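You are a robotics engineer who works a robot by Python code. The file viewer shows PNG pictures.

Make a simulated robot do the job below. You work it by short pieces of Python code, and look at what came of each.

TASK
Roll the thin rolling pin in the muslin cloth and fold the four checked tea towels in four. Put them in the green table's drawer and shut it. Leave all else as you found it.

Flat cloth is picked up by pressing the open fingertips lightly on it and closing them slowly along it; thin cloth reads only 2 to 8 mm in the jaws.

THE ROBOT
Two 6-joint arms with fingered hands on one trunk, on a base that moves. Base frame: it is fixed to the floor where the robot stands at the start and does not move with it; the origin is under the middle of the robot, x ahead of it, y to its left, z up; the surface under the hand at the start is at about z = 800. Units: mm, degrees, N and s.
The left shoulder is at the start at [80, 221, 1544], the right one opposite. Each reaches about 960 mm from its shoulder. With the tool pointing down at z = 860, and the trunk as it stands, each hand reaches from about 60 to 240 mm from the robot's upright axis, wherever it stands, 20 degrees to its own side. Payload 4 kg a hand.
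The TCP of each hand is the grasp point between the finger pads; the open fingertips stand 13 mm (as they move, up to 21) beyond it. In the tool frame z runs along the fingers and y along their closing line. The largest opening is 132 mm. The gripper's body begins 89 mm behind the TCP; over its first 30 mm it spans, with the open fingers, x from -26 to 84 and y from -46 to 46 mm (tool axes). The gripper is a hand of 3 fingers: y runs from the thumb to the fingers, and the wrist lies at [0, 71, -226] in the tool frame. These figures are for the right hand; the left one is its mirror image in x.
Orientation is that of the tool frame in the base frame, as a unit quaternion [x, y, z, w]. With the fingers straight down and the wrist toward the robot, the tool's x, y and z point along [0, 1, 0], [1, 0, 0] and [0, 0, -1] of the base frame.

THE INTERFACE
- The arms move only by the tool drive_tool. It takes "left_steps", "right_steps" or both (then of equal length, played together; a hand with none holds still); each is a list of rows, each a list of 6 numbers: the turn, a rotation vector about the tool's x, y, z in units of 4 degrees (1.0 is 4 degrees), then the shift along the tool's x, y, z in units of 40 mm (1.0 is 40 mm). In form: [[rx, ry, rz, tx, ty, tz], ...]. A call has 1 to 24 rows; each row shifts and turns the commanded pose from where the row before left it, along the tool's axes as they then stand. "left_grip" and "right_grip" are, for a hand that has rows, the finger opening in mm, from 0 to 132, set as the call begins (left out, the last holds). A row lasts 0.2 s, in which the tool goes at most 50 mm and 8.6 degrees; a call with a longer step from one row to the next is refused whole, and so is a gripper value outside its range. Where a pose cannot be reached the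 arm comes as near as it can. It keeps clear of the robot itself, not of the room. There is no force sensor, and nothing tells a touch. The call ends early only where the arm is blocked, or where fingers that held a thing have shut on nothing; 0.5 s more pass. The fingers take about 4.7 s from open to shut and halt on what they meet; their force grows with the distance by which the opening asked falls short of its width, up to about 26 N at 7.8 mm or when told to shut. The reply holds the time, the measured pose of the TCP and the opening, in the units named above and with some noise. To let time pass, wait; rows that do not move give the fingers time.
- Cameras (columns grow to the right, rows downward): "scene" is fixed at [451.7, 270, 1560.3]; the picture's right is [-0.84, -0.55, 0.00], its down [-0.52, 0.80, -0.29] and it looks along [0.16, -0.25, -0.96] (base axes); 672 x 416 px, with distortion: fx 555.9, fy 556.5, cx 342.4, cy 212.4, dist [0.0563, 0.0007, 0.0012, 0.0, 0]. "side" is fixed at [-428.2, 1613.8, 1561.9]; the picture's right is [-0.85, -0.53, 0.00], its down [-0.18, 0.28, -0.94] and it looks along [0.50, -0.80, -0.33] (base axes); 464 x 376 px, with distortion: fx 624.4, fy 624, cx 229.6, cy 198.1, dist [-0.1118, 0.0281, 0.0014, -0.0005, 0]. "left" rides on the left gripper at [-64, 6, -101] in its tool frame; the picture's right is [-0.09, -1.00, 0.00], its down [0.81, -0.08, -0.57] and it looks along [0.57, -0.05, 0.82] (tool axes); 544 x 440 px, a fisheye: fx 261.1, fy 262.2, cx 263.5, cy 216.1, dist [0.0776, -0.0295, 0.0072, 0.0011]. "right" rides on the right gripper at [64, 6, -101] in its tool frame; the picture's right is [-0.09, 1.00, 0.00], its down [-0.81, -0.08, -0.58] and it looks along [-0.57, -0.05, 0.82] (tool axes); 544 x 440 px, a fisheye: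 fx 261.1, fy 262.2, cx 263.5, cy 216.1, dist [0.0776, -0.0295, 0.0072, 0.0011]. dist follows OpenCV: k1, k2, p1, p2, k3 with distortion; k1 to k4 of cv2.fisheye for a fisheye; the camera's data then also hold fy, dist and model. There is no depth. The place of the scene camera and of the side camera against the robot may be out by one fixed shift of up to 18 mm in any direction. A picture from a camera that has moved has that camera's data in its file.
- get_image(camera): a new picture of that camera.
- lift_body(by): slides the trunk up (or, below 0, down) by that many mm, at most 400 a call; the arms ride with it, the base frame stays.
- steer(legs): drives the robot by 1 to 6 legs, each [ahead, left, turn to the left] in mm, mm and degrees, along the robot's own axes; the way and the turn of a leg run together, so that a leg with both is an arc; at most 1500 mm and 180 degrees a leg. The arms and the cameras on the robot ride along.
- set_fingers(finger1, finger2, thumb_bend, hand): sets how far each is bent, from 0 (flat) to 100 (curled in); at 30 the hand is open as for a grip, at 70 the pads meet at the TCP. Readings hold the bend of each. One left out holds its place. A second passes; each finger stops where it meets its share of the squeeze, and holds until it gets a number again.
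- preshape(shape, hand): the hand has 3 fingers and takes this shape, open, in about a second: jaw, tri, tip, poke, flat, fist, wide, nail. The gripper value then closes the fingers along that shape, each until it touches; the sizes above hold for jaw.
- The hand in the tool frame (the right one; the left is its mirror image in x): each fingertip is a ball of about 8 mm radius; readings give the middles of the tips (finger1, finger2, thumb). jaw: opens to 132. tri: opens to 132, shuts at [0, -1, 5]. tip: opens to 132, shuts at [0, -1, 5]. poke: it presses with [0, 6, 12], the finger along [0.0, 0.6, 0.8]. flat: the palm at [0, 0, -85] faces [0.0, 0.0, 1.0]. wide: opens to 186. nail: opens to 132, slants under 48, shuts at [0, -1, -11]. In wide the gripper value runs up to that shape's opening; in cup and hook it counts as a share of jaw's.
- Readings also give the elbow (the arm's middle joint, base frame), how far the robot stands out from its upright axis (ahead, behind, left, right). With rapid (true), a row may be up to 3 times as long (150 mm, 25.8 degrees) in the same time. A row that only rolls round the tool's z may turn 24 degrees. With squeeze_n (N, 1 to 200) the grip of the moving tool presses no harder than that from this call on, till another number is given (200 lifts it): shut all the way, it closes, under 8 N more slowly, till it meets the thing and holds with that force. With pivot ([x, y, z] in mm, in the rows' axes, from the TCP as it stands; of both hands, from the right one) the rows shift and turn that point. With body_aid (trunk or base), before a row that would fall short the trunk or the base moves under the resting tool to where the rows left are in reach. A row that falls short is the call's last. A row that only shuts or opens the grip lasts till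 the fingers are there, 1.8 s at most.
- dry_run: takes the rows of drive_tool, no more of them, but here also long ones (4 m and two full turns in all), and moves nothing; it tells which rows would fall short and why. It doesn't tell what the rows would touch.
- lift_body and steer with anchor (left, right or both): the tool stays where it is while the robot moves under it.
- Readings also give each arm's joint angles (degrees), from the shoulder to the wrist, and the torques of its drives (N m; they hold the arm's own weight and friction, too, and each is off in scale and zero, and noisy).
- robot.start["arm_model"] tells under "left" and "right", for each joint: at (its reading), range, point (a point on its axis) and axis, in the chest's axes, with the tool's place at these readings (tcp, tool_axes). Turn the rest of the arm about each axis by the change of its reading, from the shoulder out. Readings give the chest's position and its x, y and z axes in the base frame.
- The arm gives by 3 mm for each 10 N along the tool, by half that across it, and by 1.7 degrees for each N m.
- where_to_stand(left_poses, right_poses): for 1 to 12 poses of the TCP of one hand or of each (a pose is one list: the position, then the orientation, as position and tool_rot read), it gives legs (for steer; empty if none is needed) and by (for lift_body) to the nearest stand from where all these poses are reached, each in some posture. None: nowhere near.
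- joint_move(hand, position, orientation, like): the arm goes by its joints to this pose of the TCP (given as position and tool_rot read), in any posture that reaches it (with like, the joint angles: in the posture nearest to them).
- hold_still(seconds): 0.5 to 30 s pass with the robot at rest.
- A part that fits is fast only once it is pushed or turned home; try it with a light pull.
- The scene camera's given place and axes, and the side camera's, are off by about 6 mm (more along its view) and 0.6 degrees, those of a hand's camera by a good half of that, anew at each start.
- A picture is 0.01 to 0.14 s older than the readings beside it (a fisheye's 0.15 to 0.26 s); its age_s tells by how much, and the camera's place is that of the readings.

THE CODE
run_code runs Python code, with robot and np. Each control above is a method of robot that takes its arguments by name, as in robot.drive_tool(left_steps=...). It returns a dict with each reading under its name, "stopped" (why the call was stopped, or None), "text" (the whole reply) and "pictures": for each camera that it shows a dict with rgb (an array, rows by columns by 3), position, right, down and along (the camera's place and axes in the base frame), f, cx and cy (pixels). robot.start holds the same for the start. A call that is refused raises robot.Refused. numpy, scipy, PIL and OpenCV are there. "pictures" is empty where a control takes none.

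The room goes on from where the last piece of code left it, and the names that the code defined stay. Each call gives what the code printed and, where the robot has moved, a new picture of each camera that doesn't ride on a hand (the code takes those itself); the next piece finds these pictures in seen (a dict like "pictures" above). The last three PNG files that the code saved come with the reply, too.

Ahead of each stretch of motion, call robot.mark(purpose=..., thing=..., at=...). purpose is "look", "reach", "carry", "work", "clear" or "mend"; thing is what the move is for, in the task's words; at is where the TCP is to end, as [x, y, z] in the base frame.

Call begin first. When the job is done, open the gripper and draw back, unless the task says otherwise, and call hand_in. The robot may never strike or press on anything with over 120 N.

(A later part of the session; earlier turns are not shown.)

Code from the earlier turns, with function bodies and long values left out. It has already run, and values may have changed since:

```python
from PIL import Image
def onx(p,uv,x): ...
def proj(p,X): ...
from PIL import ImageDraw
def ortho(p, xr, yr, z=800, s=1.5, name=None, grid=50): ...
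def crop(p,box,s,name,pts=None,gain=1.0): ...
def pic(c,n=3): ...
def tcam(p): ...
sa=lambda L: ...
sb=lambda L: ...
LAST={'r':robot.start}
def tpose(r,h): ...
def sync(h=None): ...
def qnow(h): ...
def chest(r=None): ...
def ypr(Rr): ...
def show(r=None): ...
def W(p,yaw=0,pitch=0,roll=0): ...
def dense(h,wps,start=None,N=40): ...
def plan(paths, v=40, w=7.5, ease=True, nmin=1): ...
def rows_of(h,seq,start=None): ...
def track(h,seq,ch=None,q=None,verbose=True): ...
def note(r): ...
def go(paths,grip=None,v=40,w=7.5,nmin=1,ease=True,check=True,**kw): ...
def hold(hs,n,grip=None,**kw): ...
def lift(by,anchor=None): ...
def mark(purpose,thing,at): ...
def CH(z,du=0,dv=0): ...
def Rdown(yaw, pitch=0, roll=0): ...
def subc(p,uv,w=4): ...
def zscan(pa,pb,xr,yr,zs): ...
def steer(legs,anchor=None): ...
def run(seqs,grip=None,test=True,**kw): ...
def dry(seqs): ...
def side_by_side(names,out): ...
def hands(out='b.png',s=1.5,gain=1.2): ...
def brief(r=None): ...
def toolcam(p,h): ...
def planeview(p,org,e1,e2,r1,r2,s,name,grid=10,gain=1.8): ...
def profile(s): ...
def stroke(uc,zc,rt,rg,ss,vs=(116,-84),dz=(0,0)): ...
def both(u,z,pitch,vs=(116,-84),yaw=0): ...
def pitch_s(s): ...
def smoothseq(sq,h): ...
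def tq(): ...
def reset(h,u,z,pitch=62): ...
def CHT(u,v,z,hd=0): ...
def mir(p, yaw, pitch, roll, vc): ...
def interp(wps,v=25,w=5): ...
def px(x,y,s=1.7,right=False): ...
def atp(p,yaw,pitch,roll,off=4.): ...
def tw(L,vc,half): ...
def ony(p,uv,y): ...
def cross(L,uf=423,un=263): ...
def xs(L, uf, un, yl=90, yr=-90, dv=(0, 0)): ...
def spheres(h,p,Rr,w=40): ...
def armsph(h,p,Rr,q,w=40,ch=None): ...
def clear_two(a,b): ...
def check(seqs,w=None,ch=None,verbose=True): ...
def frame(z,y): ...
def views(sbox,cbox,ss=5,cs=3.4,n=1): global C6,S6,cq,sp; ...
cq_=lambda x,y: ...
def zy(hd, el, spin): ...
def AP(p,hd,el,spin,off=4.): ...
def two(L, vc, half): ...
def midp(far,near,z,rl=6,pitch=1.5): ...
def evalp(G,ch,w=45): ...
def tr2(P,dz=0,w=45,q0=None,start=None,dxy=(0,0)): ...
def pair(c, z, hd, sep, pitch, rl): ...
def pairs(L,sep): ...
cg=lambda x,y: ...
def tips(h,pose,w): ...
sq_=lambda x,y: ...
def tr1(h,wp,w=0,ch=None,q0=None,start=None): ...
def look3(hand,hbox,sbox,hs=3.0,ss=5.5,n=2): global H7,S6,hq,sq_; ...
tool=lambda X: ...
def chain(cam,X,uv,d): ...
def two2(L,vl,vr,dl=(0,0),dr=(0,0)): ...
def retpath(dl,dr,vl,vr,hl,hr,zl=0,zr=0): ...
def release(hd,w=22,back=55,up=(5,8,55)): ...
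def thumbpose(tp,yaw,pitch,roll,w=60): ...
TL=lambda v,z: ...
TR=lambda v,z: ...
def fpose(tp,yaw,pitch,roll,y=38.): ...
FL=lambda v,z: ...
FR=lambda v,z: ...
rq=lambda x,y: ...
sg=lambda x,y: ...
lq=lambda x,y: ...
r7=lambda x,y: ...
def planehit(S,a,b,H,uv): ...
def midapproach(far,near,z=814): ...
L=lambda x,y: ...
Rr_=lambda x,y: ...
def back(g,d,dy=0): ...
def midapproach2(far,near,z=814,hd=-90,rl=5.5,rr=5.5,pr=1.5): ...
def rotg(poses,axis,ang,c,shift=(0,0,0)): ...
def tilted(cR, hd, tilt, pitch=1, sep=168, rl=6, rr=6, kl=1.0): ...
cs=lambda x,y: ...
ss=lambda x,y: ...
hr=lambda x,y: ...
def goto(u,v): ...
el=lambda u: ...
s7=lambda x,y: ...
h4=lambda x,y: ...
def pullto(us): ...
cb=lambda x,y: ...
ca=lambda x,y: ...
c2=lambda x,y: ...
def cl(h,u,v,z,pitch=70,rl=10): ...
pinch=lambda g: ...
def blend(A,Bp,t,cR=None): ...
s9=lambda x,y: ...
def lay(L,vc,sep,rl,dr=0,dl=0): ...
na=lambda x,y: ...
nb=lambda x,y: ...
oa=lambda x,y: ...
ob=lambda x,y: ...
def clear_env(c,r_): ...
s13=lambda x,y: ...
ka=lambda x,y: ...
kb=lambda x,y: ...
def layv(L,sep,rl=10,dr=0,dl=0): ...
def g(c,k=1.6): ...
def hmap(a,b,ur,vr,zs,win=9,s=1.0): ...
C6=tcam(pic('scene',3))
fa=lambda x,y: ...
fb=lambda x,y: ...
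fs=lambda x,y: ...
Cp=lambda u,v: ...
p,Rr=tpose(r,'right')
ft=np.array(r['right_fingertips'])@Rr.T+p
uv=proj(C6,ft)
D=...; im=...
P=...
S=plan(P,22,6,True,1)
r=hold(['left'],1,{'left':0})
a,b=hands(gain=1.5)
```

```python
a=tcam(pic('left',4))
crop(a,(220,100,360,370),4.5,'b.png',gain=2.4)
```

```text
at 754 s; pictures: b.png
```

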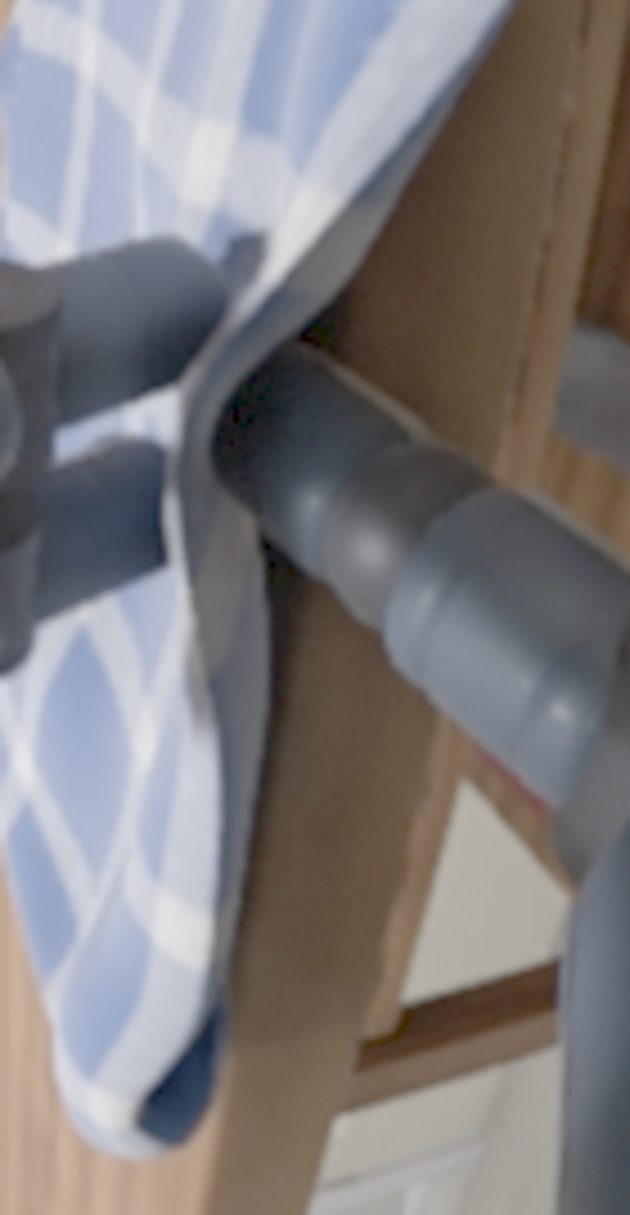

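```python
mark('work','blue tea towel',(190,90,816))
S=plan({'left':[cl('left',193,90,816,70)]},8,6,True,3)
r=run(S)
a,b=hands(gain=1.5)
C6=tcam(pic('scene',3));S6=tcam(pic('side',4))
ortho(C6,(130,400),(-80,170),805,3,'l.png')
crop(S6,(240,220,350,300),9,'r.png',gain=1.4);side_by_side(['l.png','r.png'],'c.png')
```

```text
at 756 s; pictures: scene, side, b.png, c.png
```

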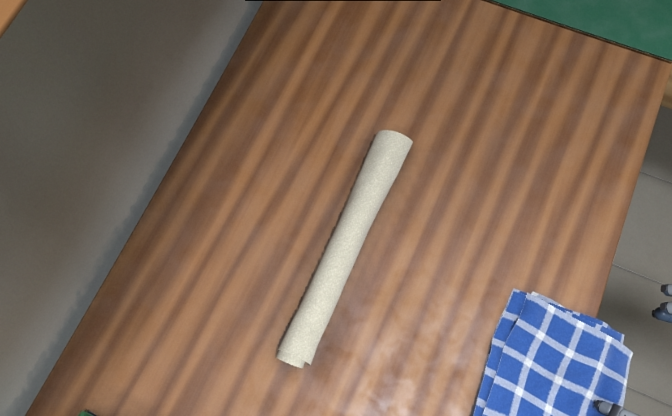

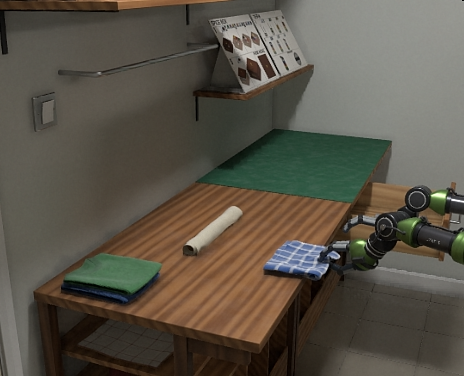

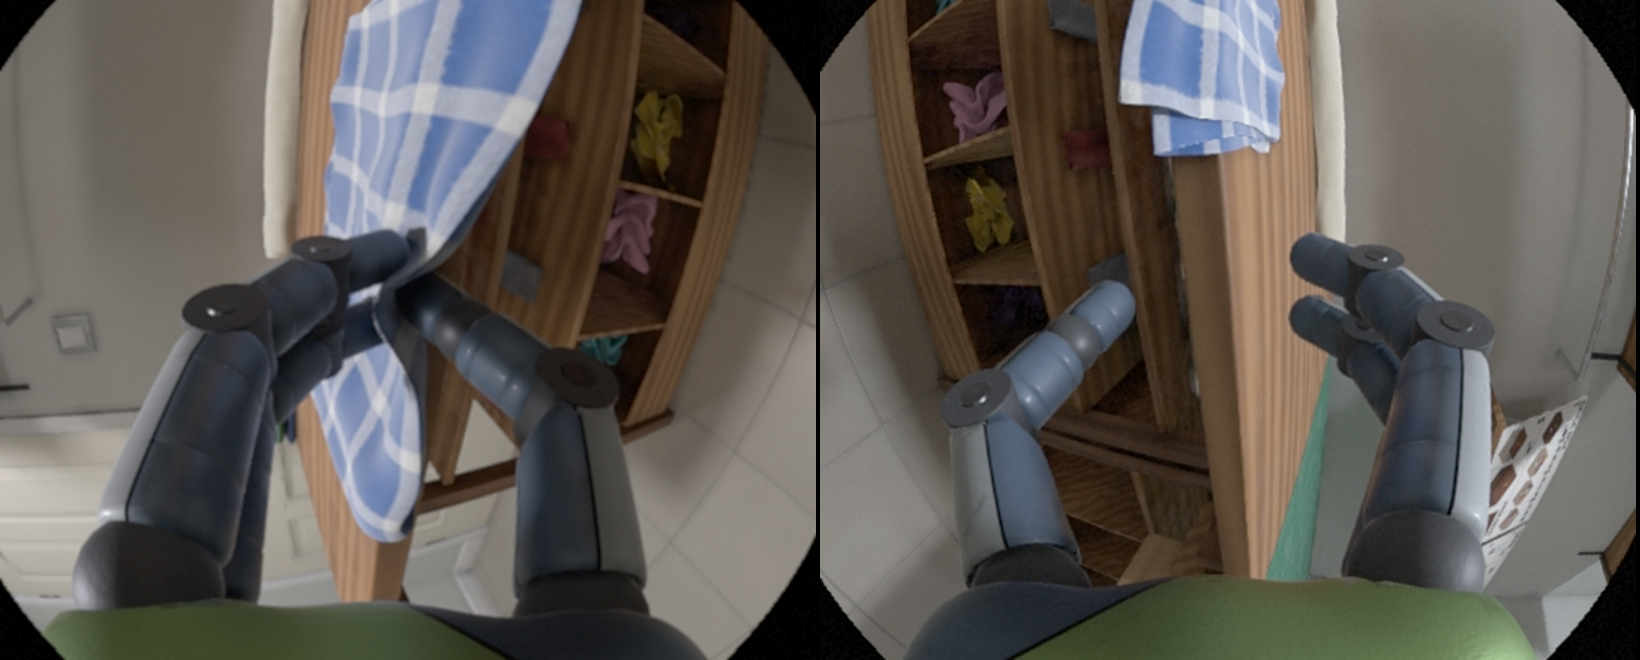

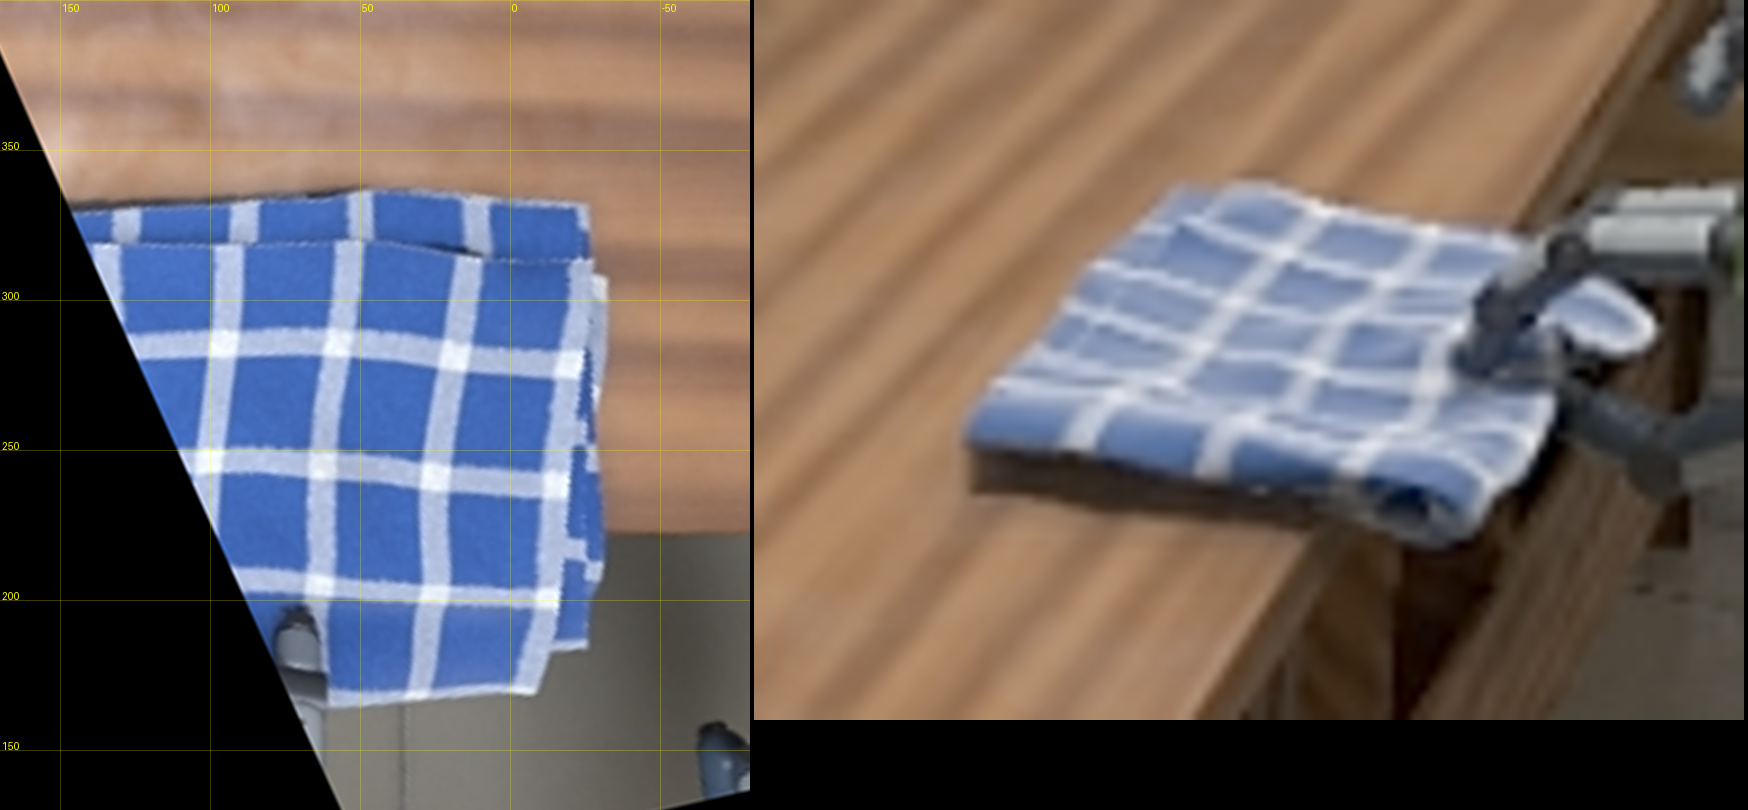

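```python
mark('reach','blue tea towel',(210,88,815))
r=run(plan({'left':[cl('left',193,90,806,70)]},4,6,True,4),{'left':70})
print(r['left_width'])
P={'left':[cl('left',190,100,801,70),cl('left',192,150,801,70),cl('left',200,168,802,70)],
   'right':[cl('right',152,-62,804,70),cl('right',165,-10,799,70),cl('right',190,8,799,70)]}
S=plan(P,22,6,True,1)
o=check(S,{'left':70,'right':70})
a,b=hands(gain=1.5)
print(tips('left',P['left'][-1],70),tips('right',P['right'][-1],70))
```

```text
69.4
{'left': {'err': 0.1, 'marg': 60, 'step': 3, 'env': 29, 'qend': [-20, 11, 75, -3, -55, 13]}, 'right': {'err': 0.1, 'marg': 55, 'step': 4, 'env': 31, 'qend': [-7, 5, 82, 5, -57, -3]}, 'two': 28}
[[218. 180. 841.]
 [214. 156. 843.]
 [185. 168. 762.]
 [160. 172. 760.]
 [133. 177. 758.]] [[204.  20. 840.]
 [208.  -4. 838.]
 [175.   8. 759.]
 [150.   4. 757.]
 [123.  -1. 755.]]
at 757 s; pictures: scene, side, b.png
```

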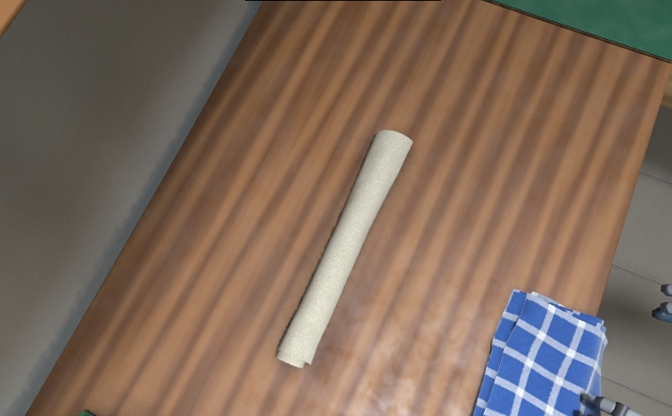

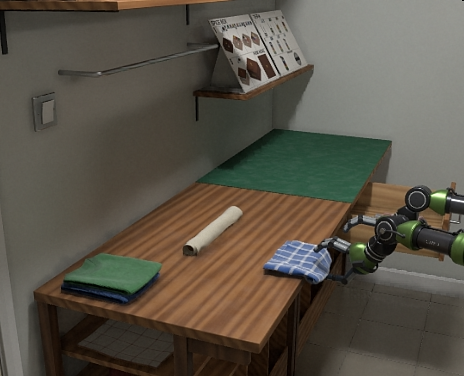

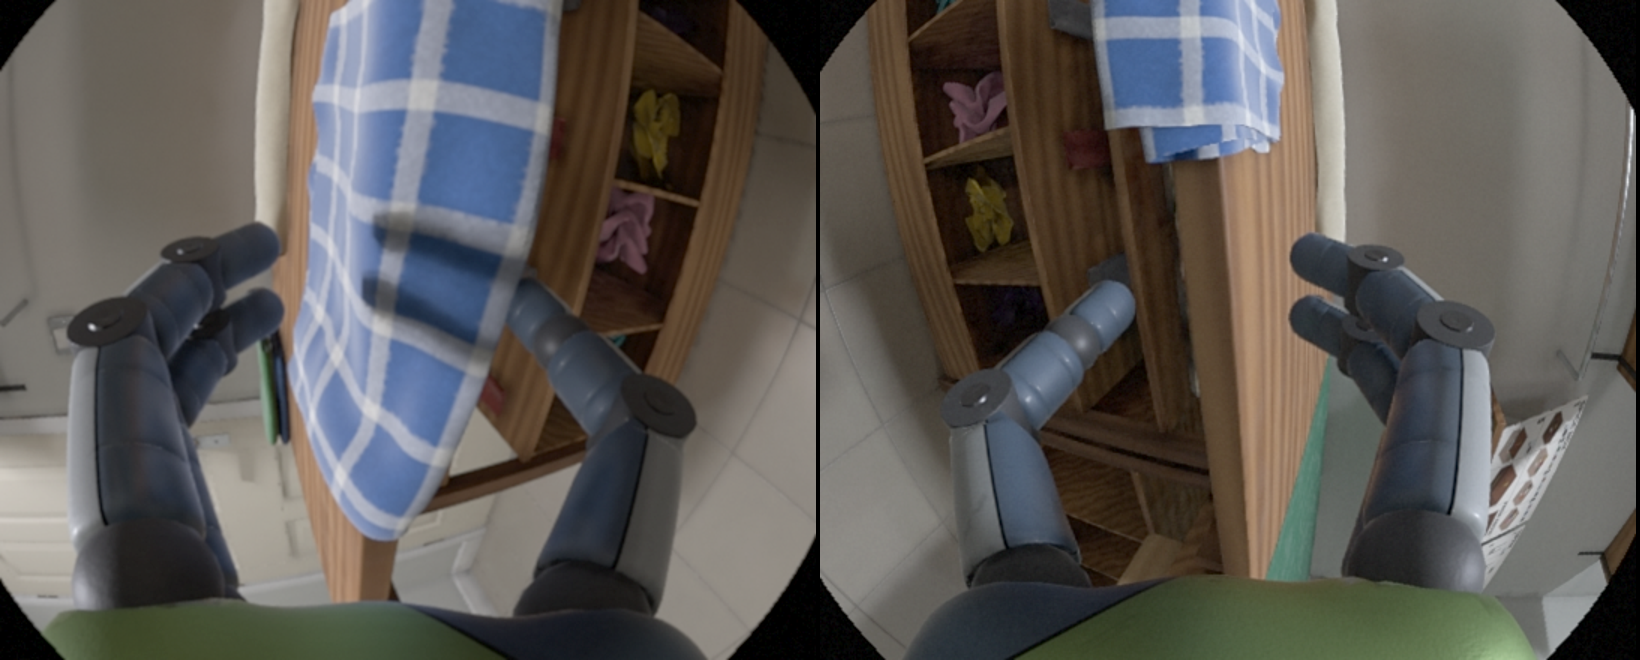

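```python
a=tcam(pic('left',3));b=tcam(pic('right',3));C6=tcam(pic('scene',3));S6=tcam(pic('side',4))
crop(C6,(520,280,640,416),6,'l.png',gain=1.3);crop(b,(170,0,320,130),6,'r.png',gain=1.6);side_by_side(['l.png','r.png'],'b.png')
crop(S6,(255,230,360,295),13,'s.png',gain=1.5)
for u in (175,185,195):
    print(u,onx(b,[Rr_(1108,127),Rr_(1147,162),Rr_(1097,25)],u).round(0).tolist(),onx(a,[L(550,120),L(528,245),L(490,362),L(445,470),L(405,530)],u).round(0).tolist())
```

```text
175 [[175.0, -15.0, 771.0], [175.0, -30.0, 786.0], [175.0, 25.0, 771.0]] [[175.0, 30.0, 771.0], [175.0, 66.0, 771.0], [175.0, 106.0, 776.0], [175.0, 153.0, 784.0], [175.0, 186.0, 797.0]]
185 [[185.0, -14.0, 764.0], [185.0, -30.0, 780.0], [185.0, 29.0, 764.0]] [[185.0, 28.0, 762.0], [185.0, 69.0, 762.0], [185.0, 113.0, 768.0], [185.0, 165.0, 777.0], [185.0, 202.0, 791.0]]
195 [[195.0, -13.0, 757.0], [195.0, -30.0, 774.0], [195.0, 33.0, 757.0]] [[195.0, 27.0, 753.0], [195.0, 72.0, 753.0], [195.0, 120.0, 759.0], [195.0, 177.0, 770.0], [195.0, 218.0, 785.0]]
at 757 s; pictures: b.png, s.png
```

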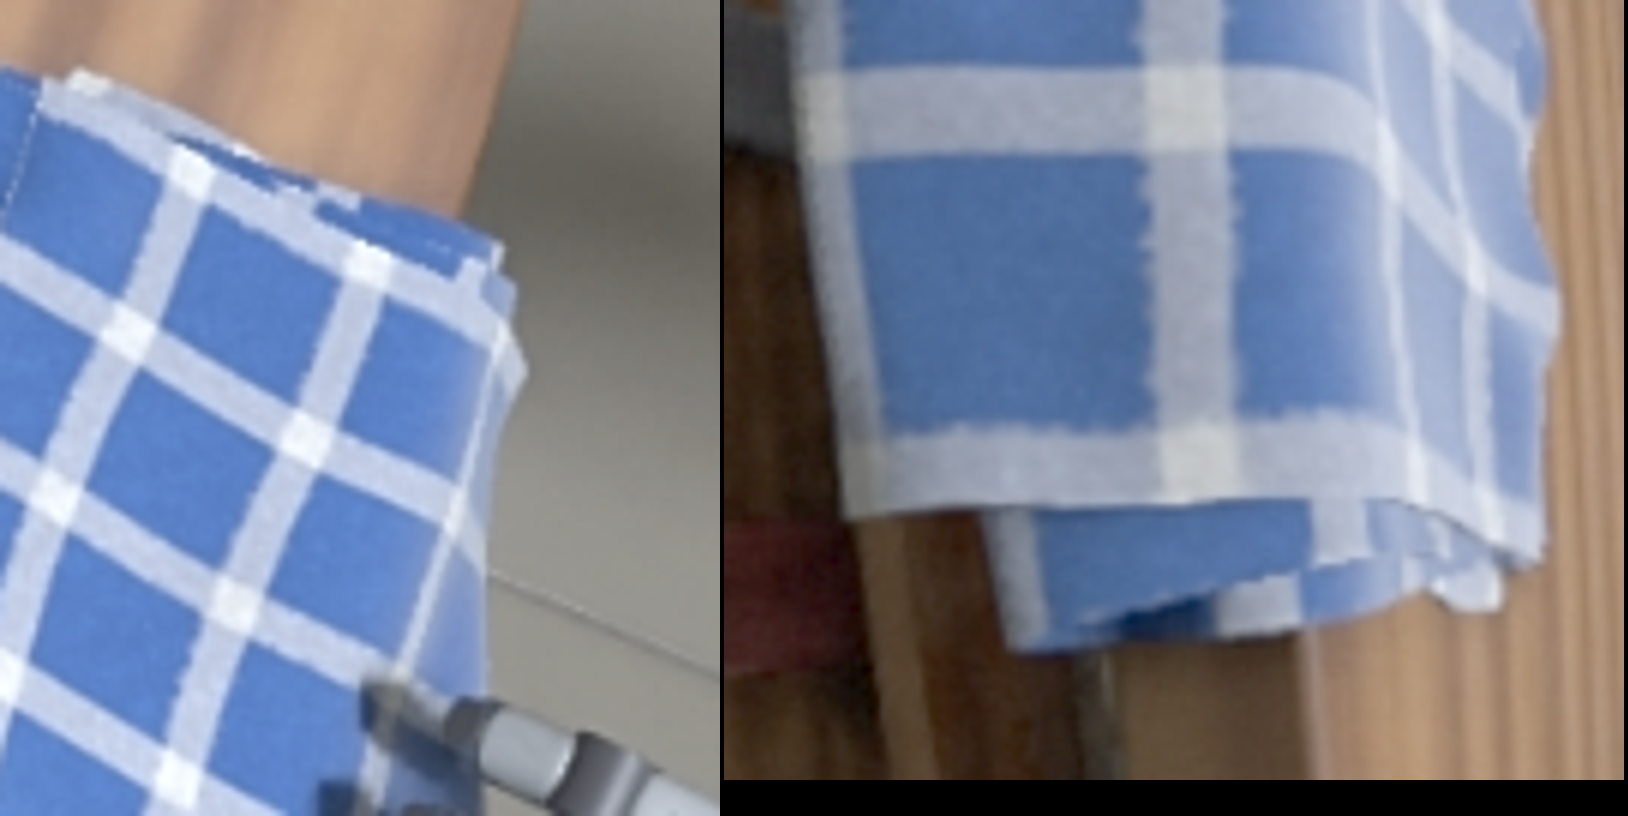

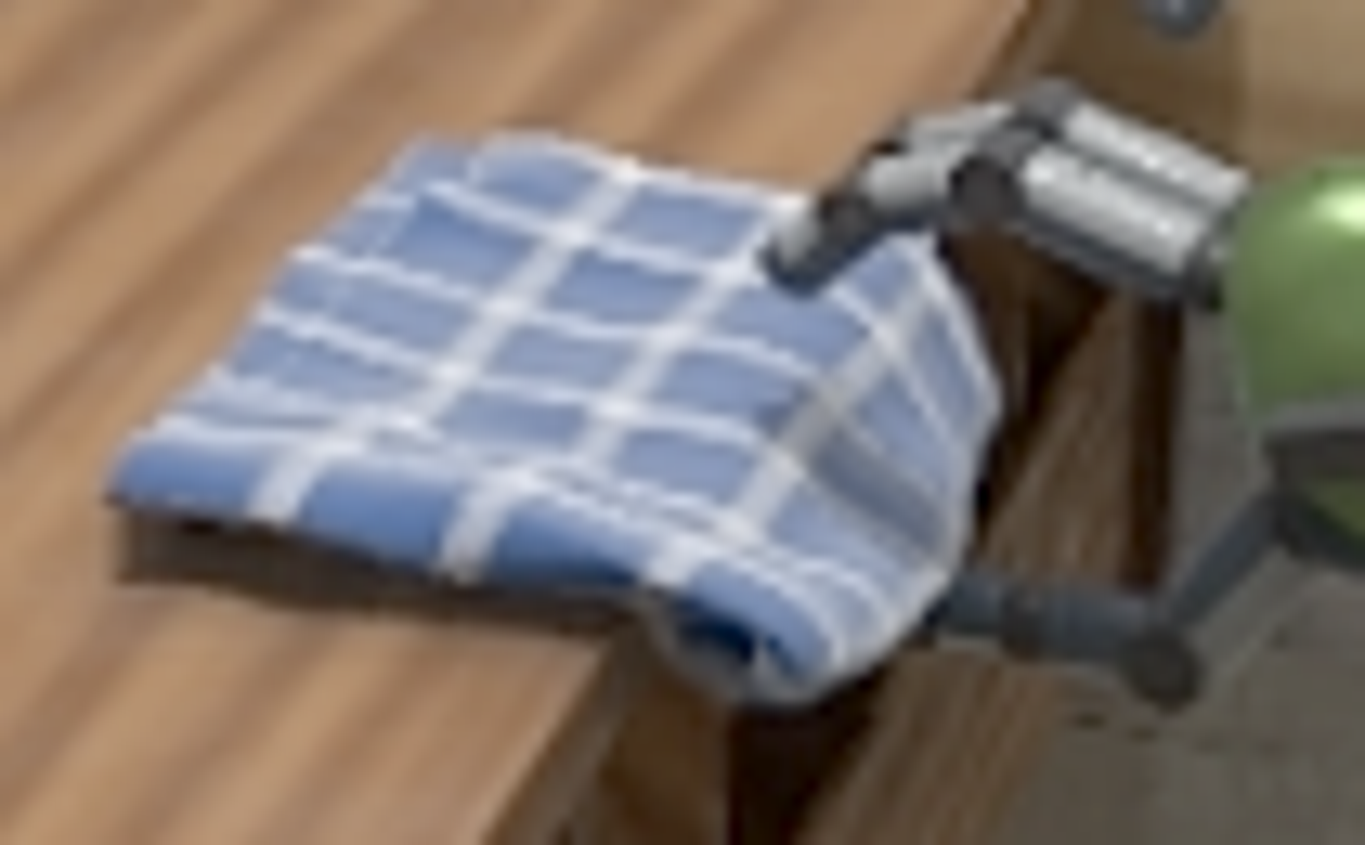

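```python
P={'left':[cl('left',193,92,799,70),cl('left',196,125,799,70),cl('left',204,163,800,70),cl('left',218,170,801,70)],
   'right':[cl('right',150,-70,808,70),cl('right',152,-38,800,70),cl('right',180,2,798,70),cl('right',218,8,799,70)]}
S=plan(P,18,6,True,1)
o=check(S,{'left':80,'right':80});print(len(S['left']))
r=run(S,{'left':80,'right':80})
a,b=hands(gain=1.5)
for h in ('left','right'):
    p,Rr=tpose(r,h);print((np.array(r[h+'_fingertips'])@Rr.T+p).round(0).tolist())
```

```text
{'left': {'err': 0.3, 'marg': 60, 'step': 3, 'env': 12, 'qend': [-19, 13, 71, -2, -54, 11]}, 'right': {'err': 0.3, 'marg': 54, 'step': 3, 'env': 12, 'qend': [-6, 9, 76, 5, -55, -4]}, 'two': 29}
9
[[233.0, 157.0, 847.0], [237.0, 180.0, 844.0], [202.0, 170.0, 755.0]]
[[233.0, 19.0, 844.0], [237.0, -4.0, 844.0], [200.0, 8.0, 753.0]]
at 760 s; pictures: scene, side, b.png
```

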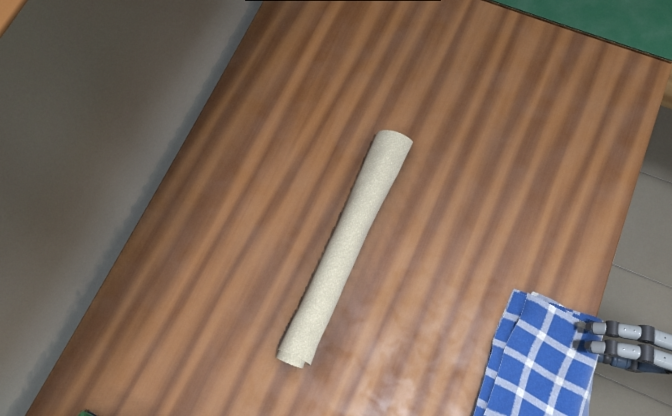

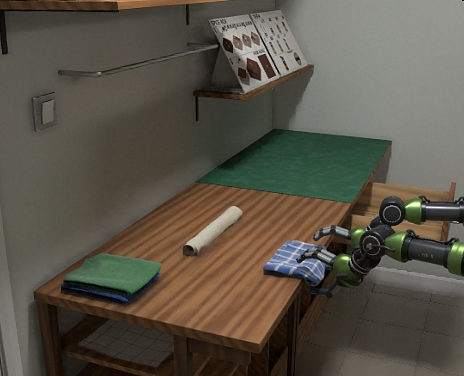

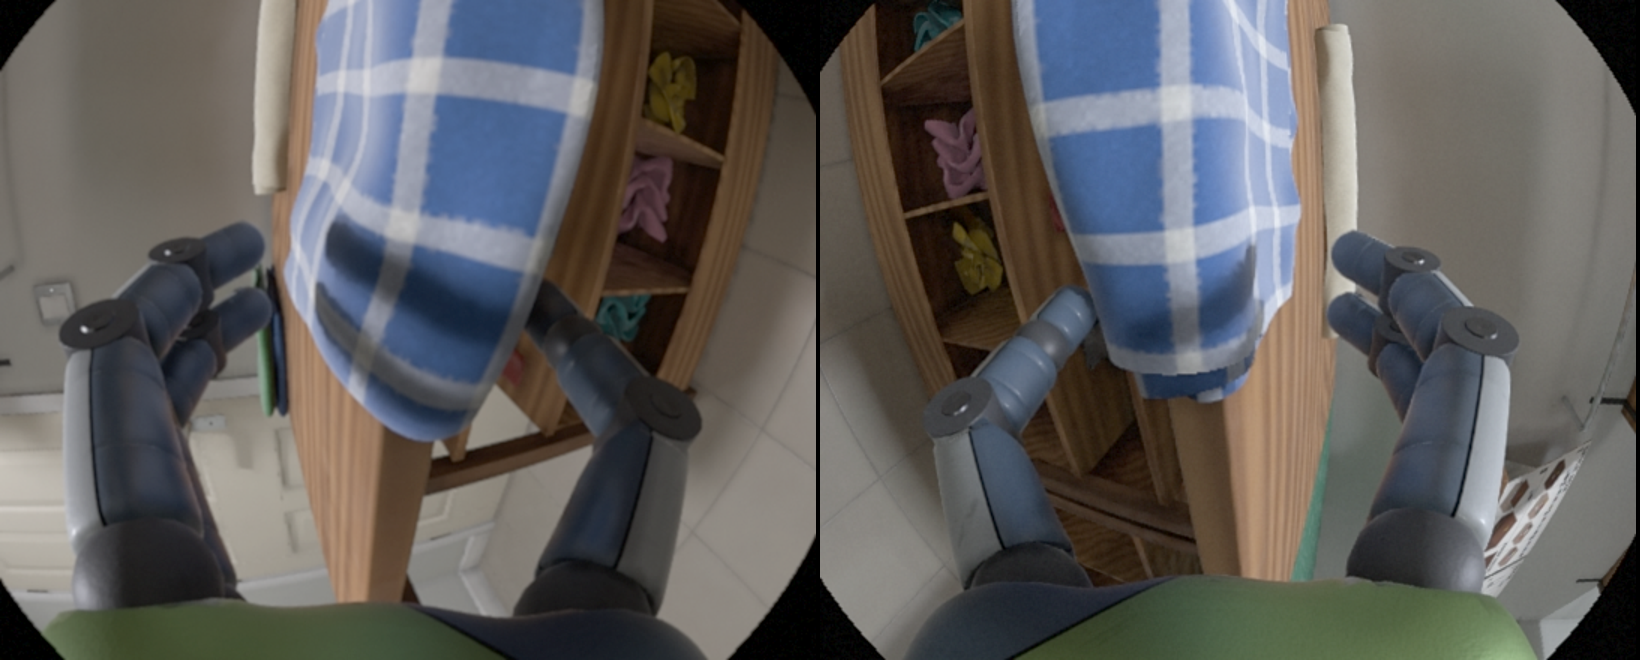

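```python
b_old=b if False else None
a=tcam(pic('left',3));b=tcam(pic('right',3));C6=tcam(pic('scene',3));S6=tcam(pic('side',4))
crop(C6,(560,295,640,385),9,'l.png',gain=1.3);crop(b,(150,170,320,290),6.5,'r.png',gain=1.9);side_by_side(['l.png','r.png'],'b.png')
crop(S6,(275,245,345,305),14,'s.png',gain=1.7)
for u in (185,195,205,210):
    print(u,onx(b,[Rr_(1110,362),Rr_(1143,397),Rr_(1078,250)],u).round(0).tolist(),onx(a,[L(595,95),L(545,258),L(482,400),L(440,440)],u).round(0).tolist())
```

```text
185 [[185.0, 1.0, 780.0], [185.0, -10.0, 789.0], [185.0, 32.0, 778.0]] [[185.0, 103.0, 766.0], [185.0, 146.0, 774.0], [185.0, 188.0, 784.0], [185.0, 200.0, 796.0]]
195 [[195.0, -6.0, 771.0], [195.0, -18.0, 781.0], [195.0, 30.0, 769.0]] [[195.0, 100.0, 756.0], [195.0, 149.0, 764.0], [195.0, 196.0, 776.0], [195.0, 210.0, 789.0]]
205 [[205.0, -13.0, 762.0], [205.0, -26.0, 773.0], [205.0, 27.0, 760.0]] [[205.0, 98.0, 745.0], [205.0, 152.0, 754.0], [205.0, 205.0, 768.0], [205.0, 221.0, 782.0]]
210 [[210.0, -17.0, 758.0], [210.0, -30.0, 770.0], [210.0, 26.0, 755.0]] [[210.0, 96.0, 740.0], [210.0, 153.0, 749.0], [210.0, 209.0, 763.0], [210.0, 226.0, 779.0]]
at 760 s; pictures: b.png, s.png
```

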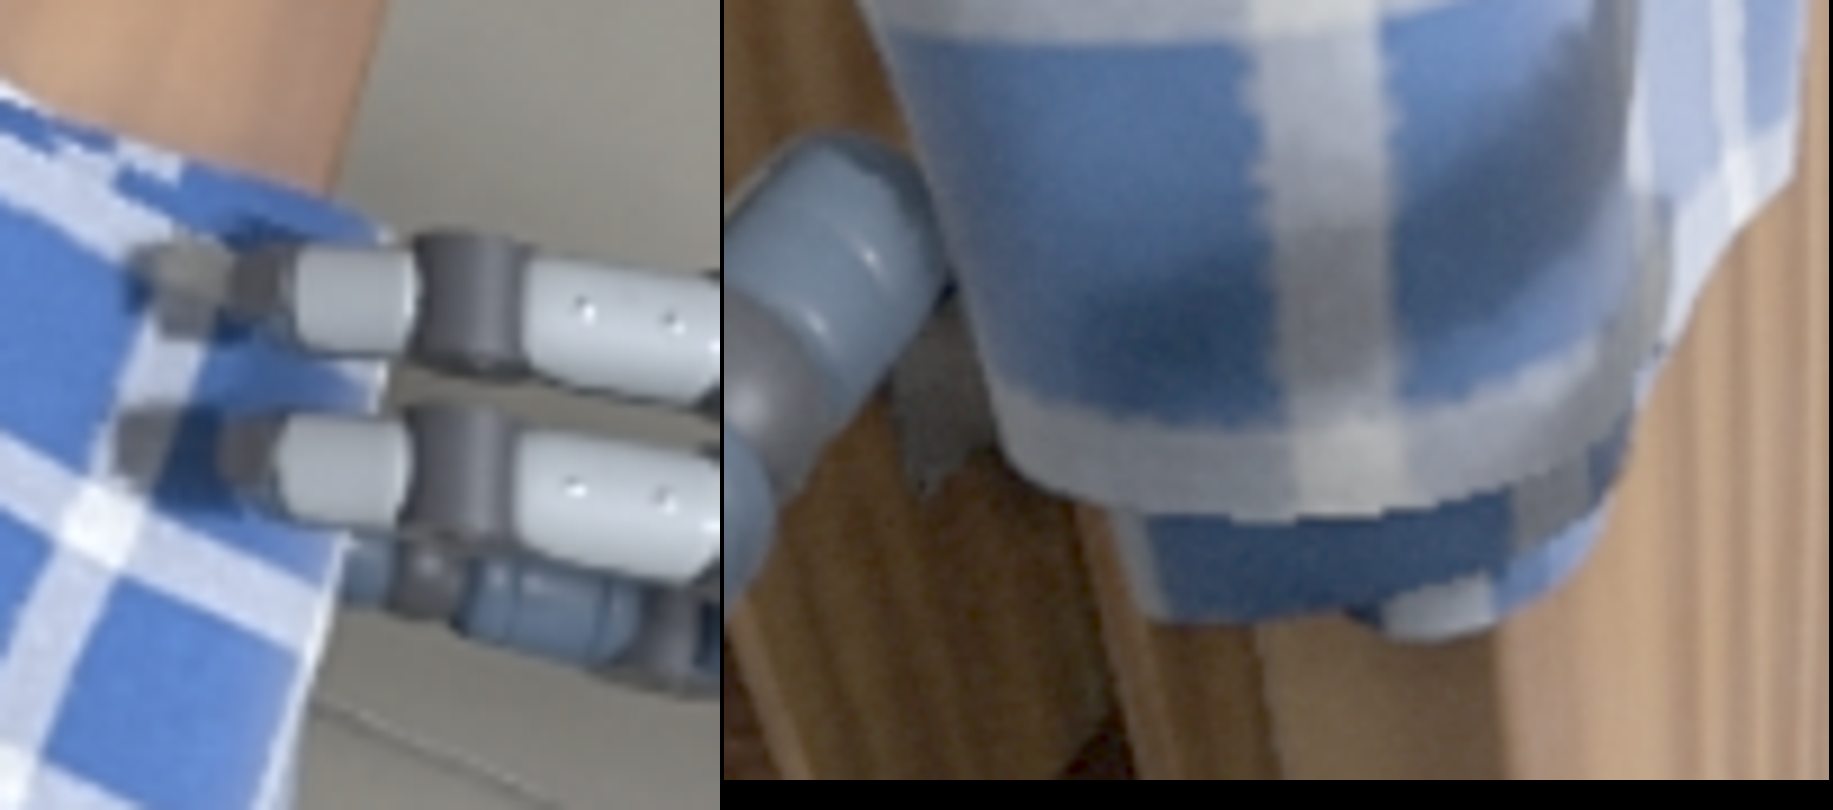

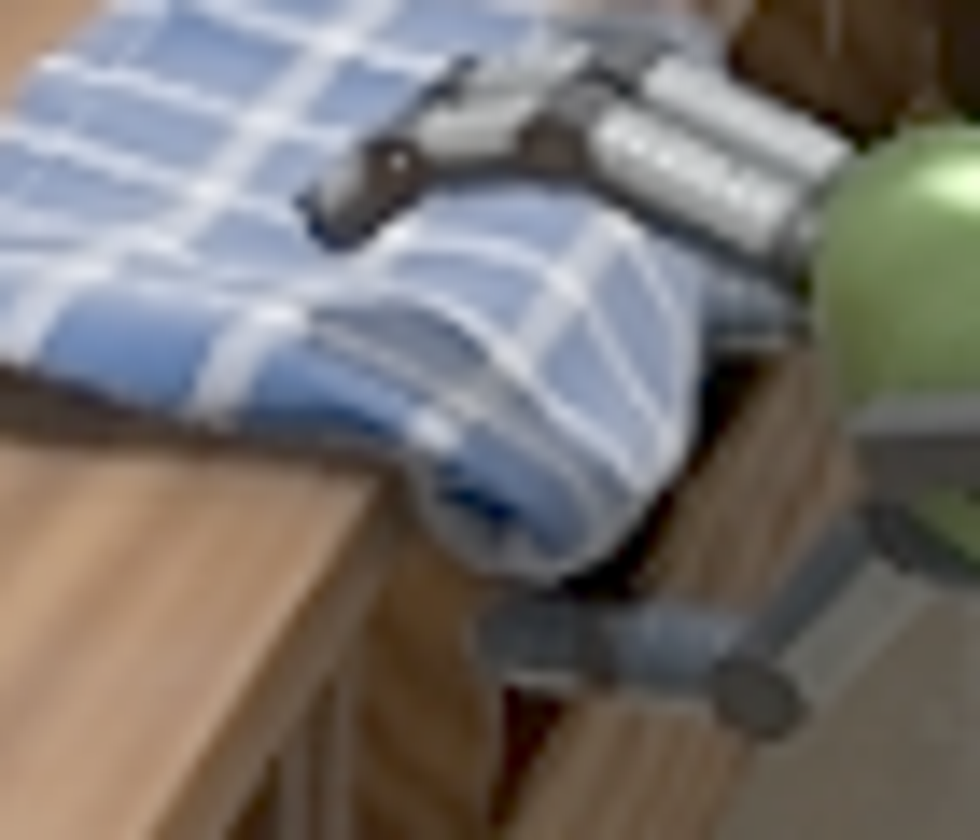

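```python
def both(L,vl=170,vr=8,p=70): return {'left':[cl('left',u,vl,z,p) for u,z in L],'right':[cl('right',u,vr,z,p) for u,z in L]}
P=both([(230,799),(231,806),(221,814),(211,822),(207,829)])
S=plan(P,7,6,True,1)
o=check(S,{'left':80,'right':80});print(len(S['left']))
r=run(S)
for h in ('left','right'):
    p,Rr=tpose(r,h);print((np.array(r[h+'_fingertips'])@Rr.T+p).round(0).tolist())
a,b=hands(gain=1.7)
S6=tcam(pic('side',4));crop(S6,(275,235,345,305),14,'s.png',gain=1.7)
```

```text
{'left': {'err': 0.2, 'marg': 55, 'step': 2, 'env': -1, 'qend': [-20, 11, 79, -3, -60, 12]}, 'right': {'err': 0.1, 'marg': 54, 'step': 2, 'env': -1, 'qend': [-7, 7, 84, 5, -61, -3]}, 'two': 29}
9
[[222.0, 157.0, 875.0], [225.0, 180.0, 873.0], [191.0, 170.0, 784.0]]
[[222.0, 19.0, 874.0], [226.0, -4.0, 874.0], [189.0, 8.0, 783.0]]
at 762 s; pictures: scene, side, b.png, s.png
```

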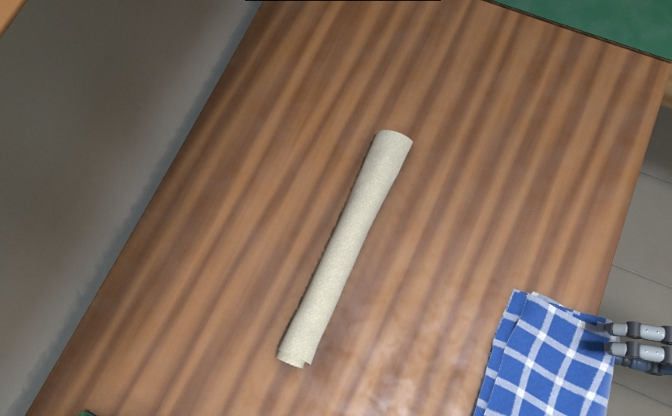

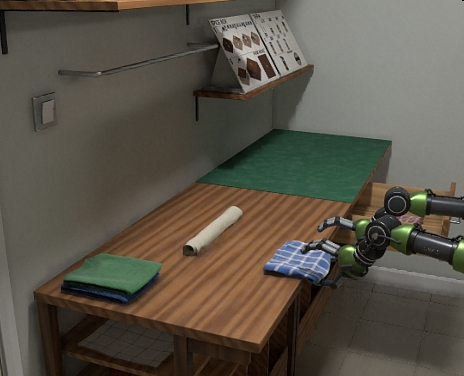

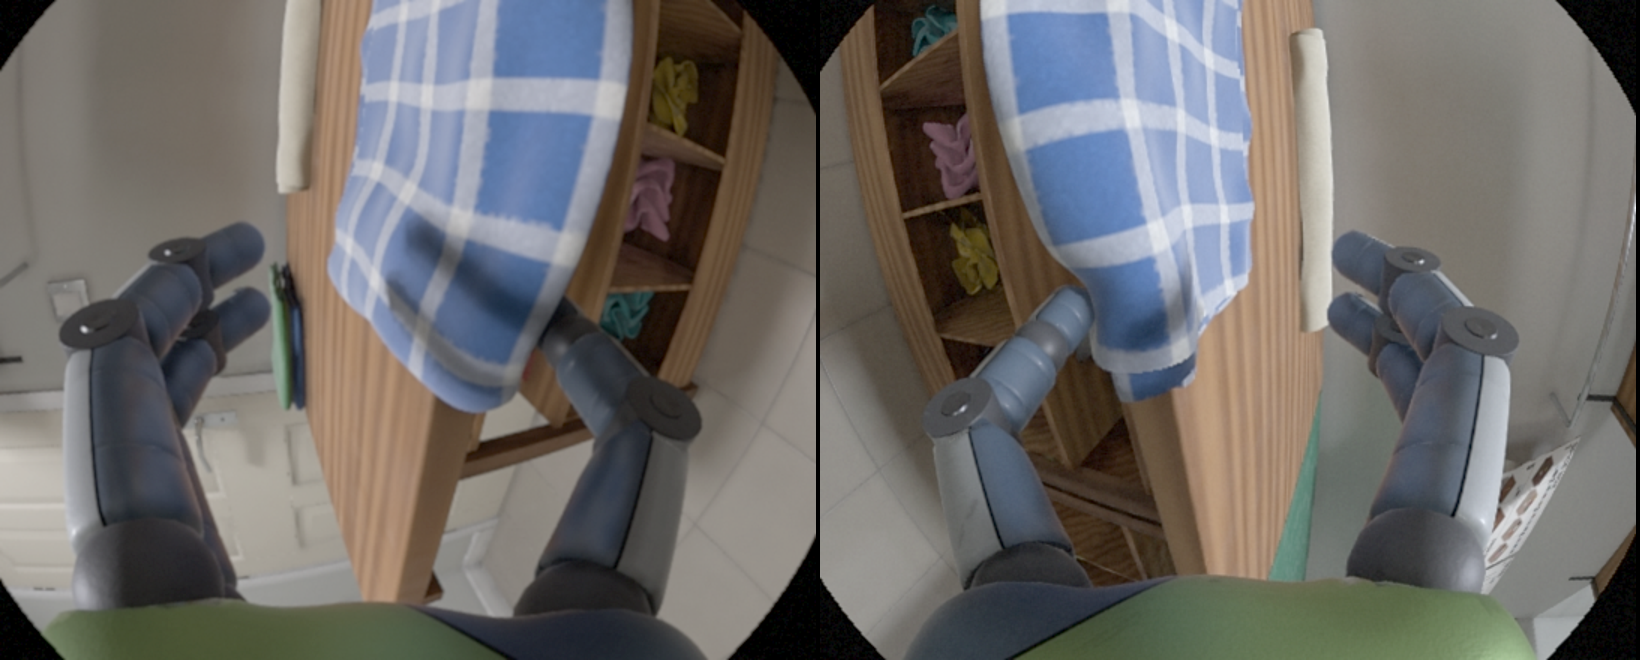

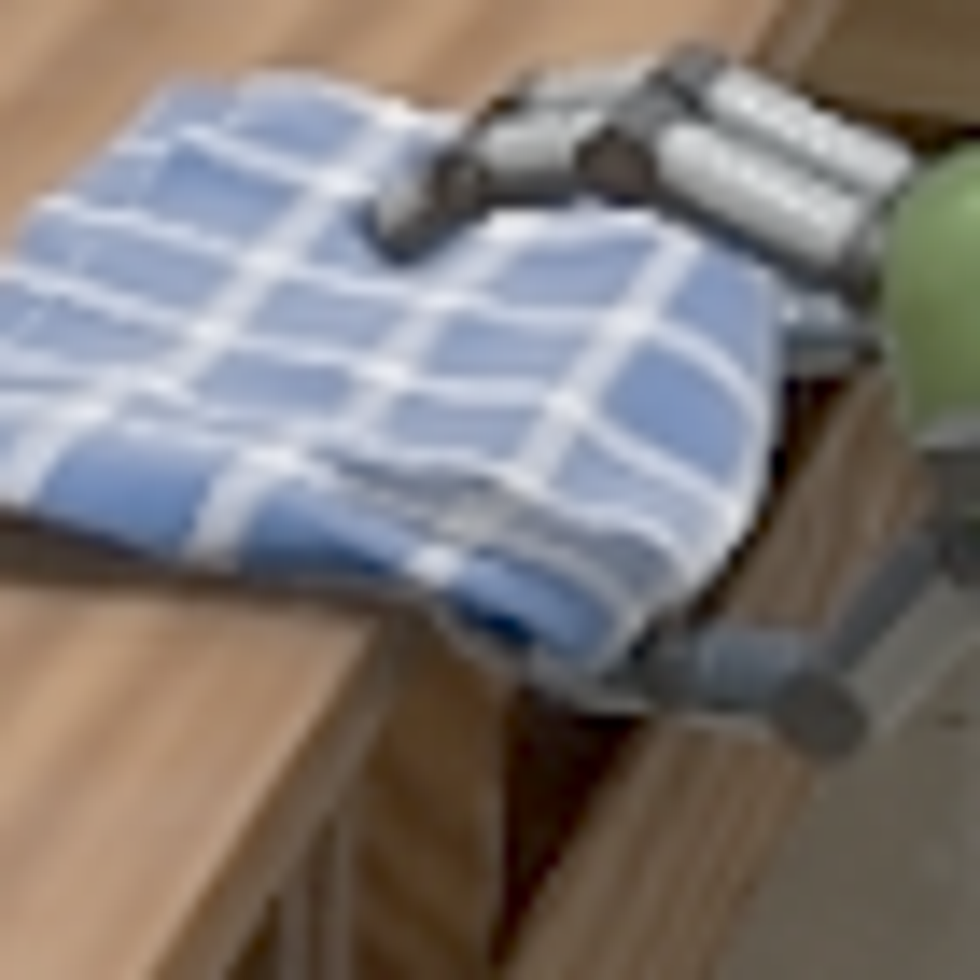

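```python
a=tcam(pic('left',4));b=tcam(pic('right',4));C6=tcam(pic('scene',3))
crop(a,(270,130,420,290),5.5,'l.png',gain=2.3);crop(b,(120,130,270,290),5.5,'r.png',gain=2.0);side_by_side(['l.png','r.png'],'b.png')
crop(C6,(570,295,672,416),8,'c.png',gain=1.4)
for u in (175,185,195,205):
    print(u,onx(b,[Rr_(1095,358),Rr_(1122,400),Rr_(1088,295),Rr_(1052,255),Rr_(1000,130)],u).round(0).tolist())
```

```text
175 [[175.0, 1.0, 804.0], [175.0, -13.0, 810.0], [175.0, 20.0, 807.0], [175.0, 31.0, 797.0], [175.0, 66.0, 786.0]]
185 [[185.0, -6.0, 794.0], [185.0, -21.0, 801.0], [185.0, 16.0, 798.0], [185.0, 28.0, 787.0], [185.0, 68.0, 775.0]]
195 [[195.0, -13.0, 785.0], [195.0, -30.0, 793.0], [195.0, 12.0, 789.0], [195.0, 26.0, 776.0], [195.0, 70.0, 763.0]]
205 [[205.0, -20.0, 775.0], [205.0, -38.0, 784.0], [205.0, 7.0, 780.0], [205.0, 23.0, 766.0], [205.0, 72.0, 751.0]]
at 762 s; pictures: b.png, c.png
```

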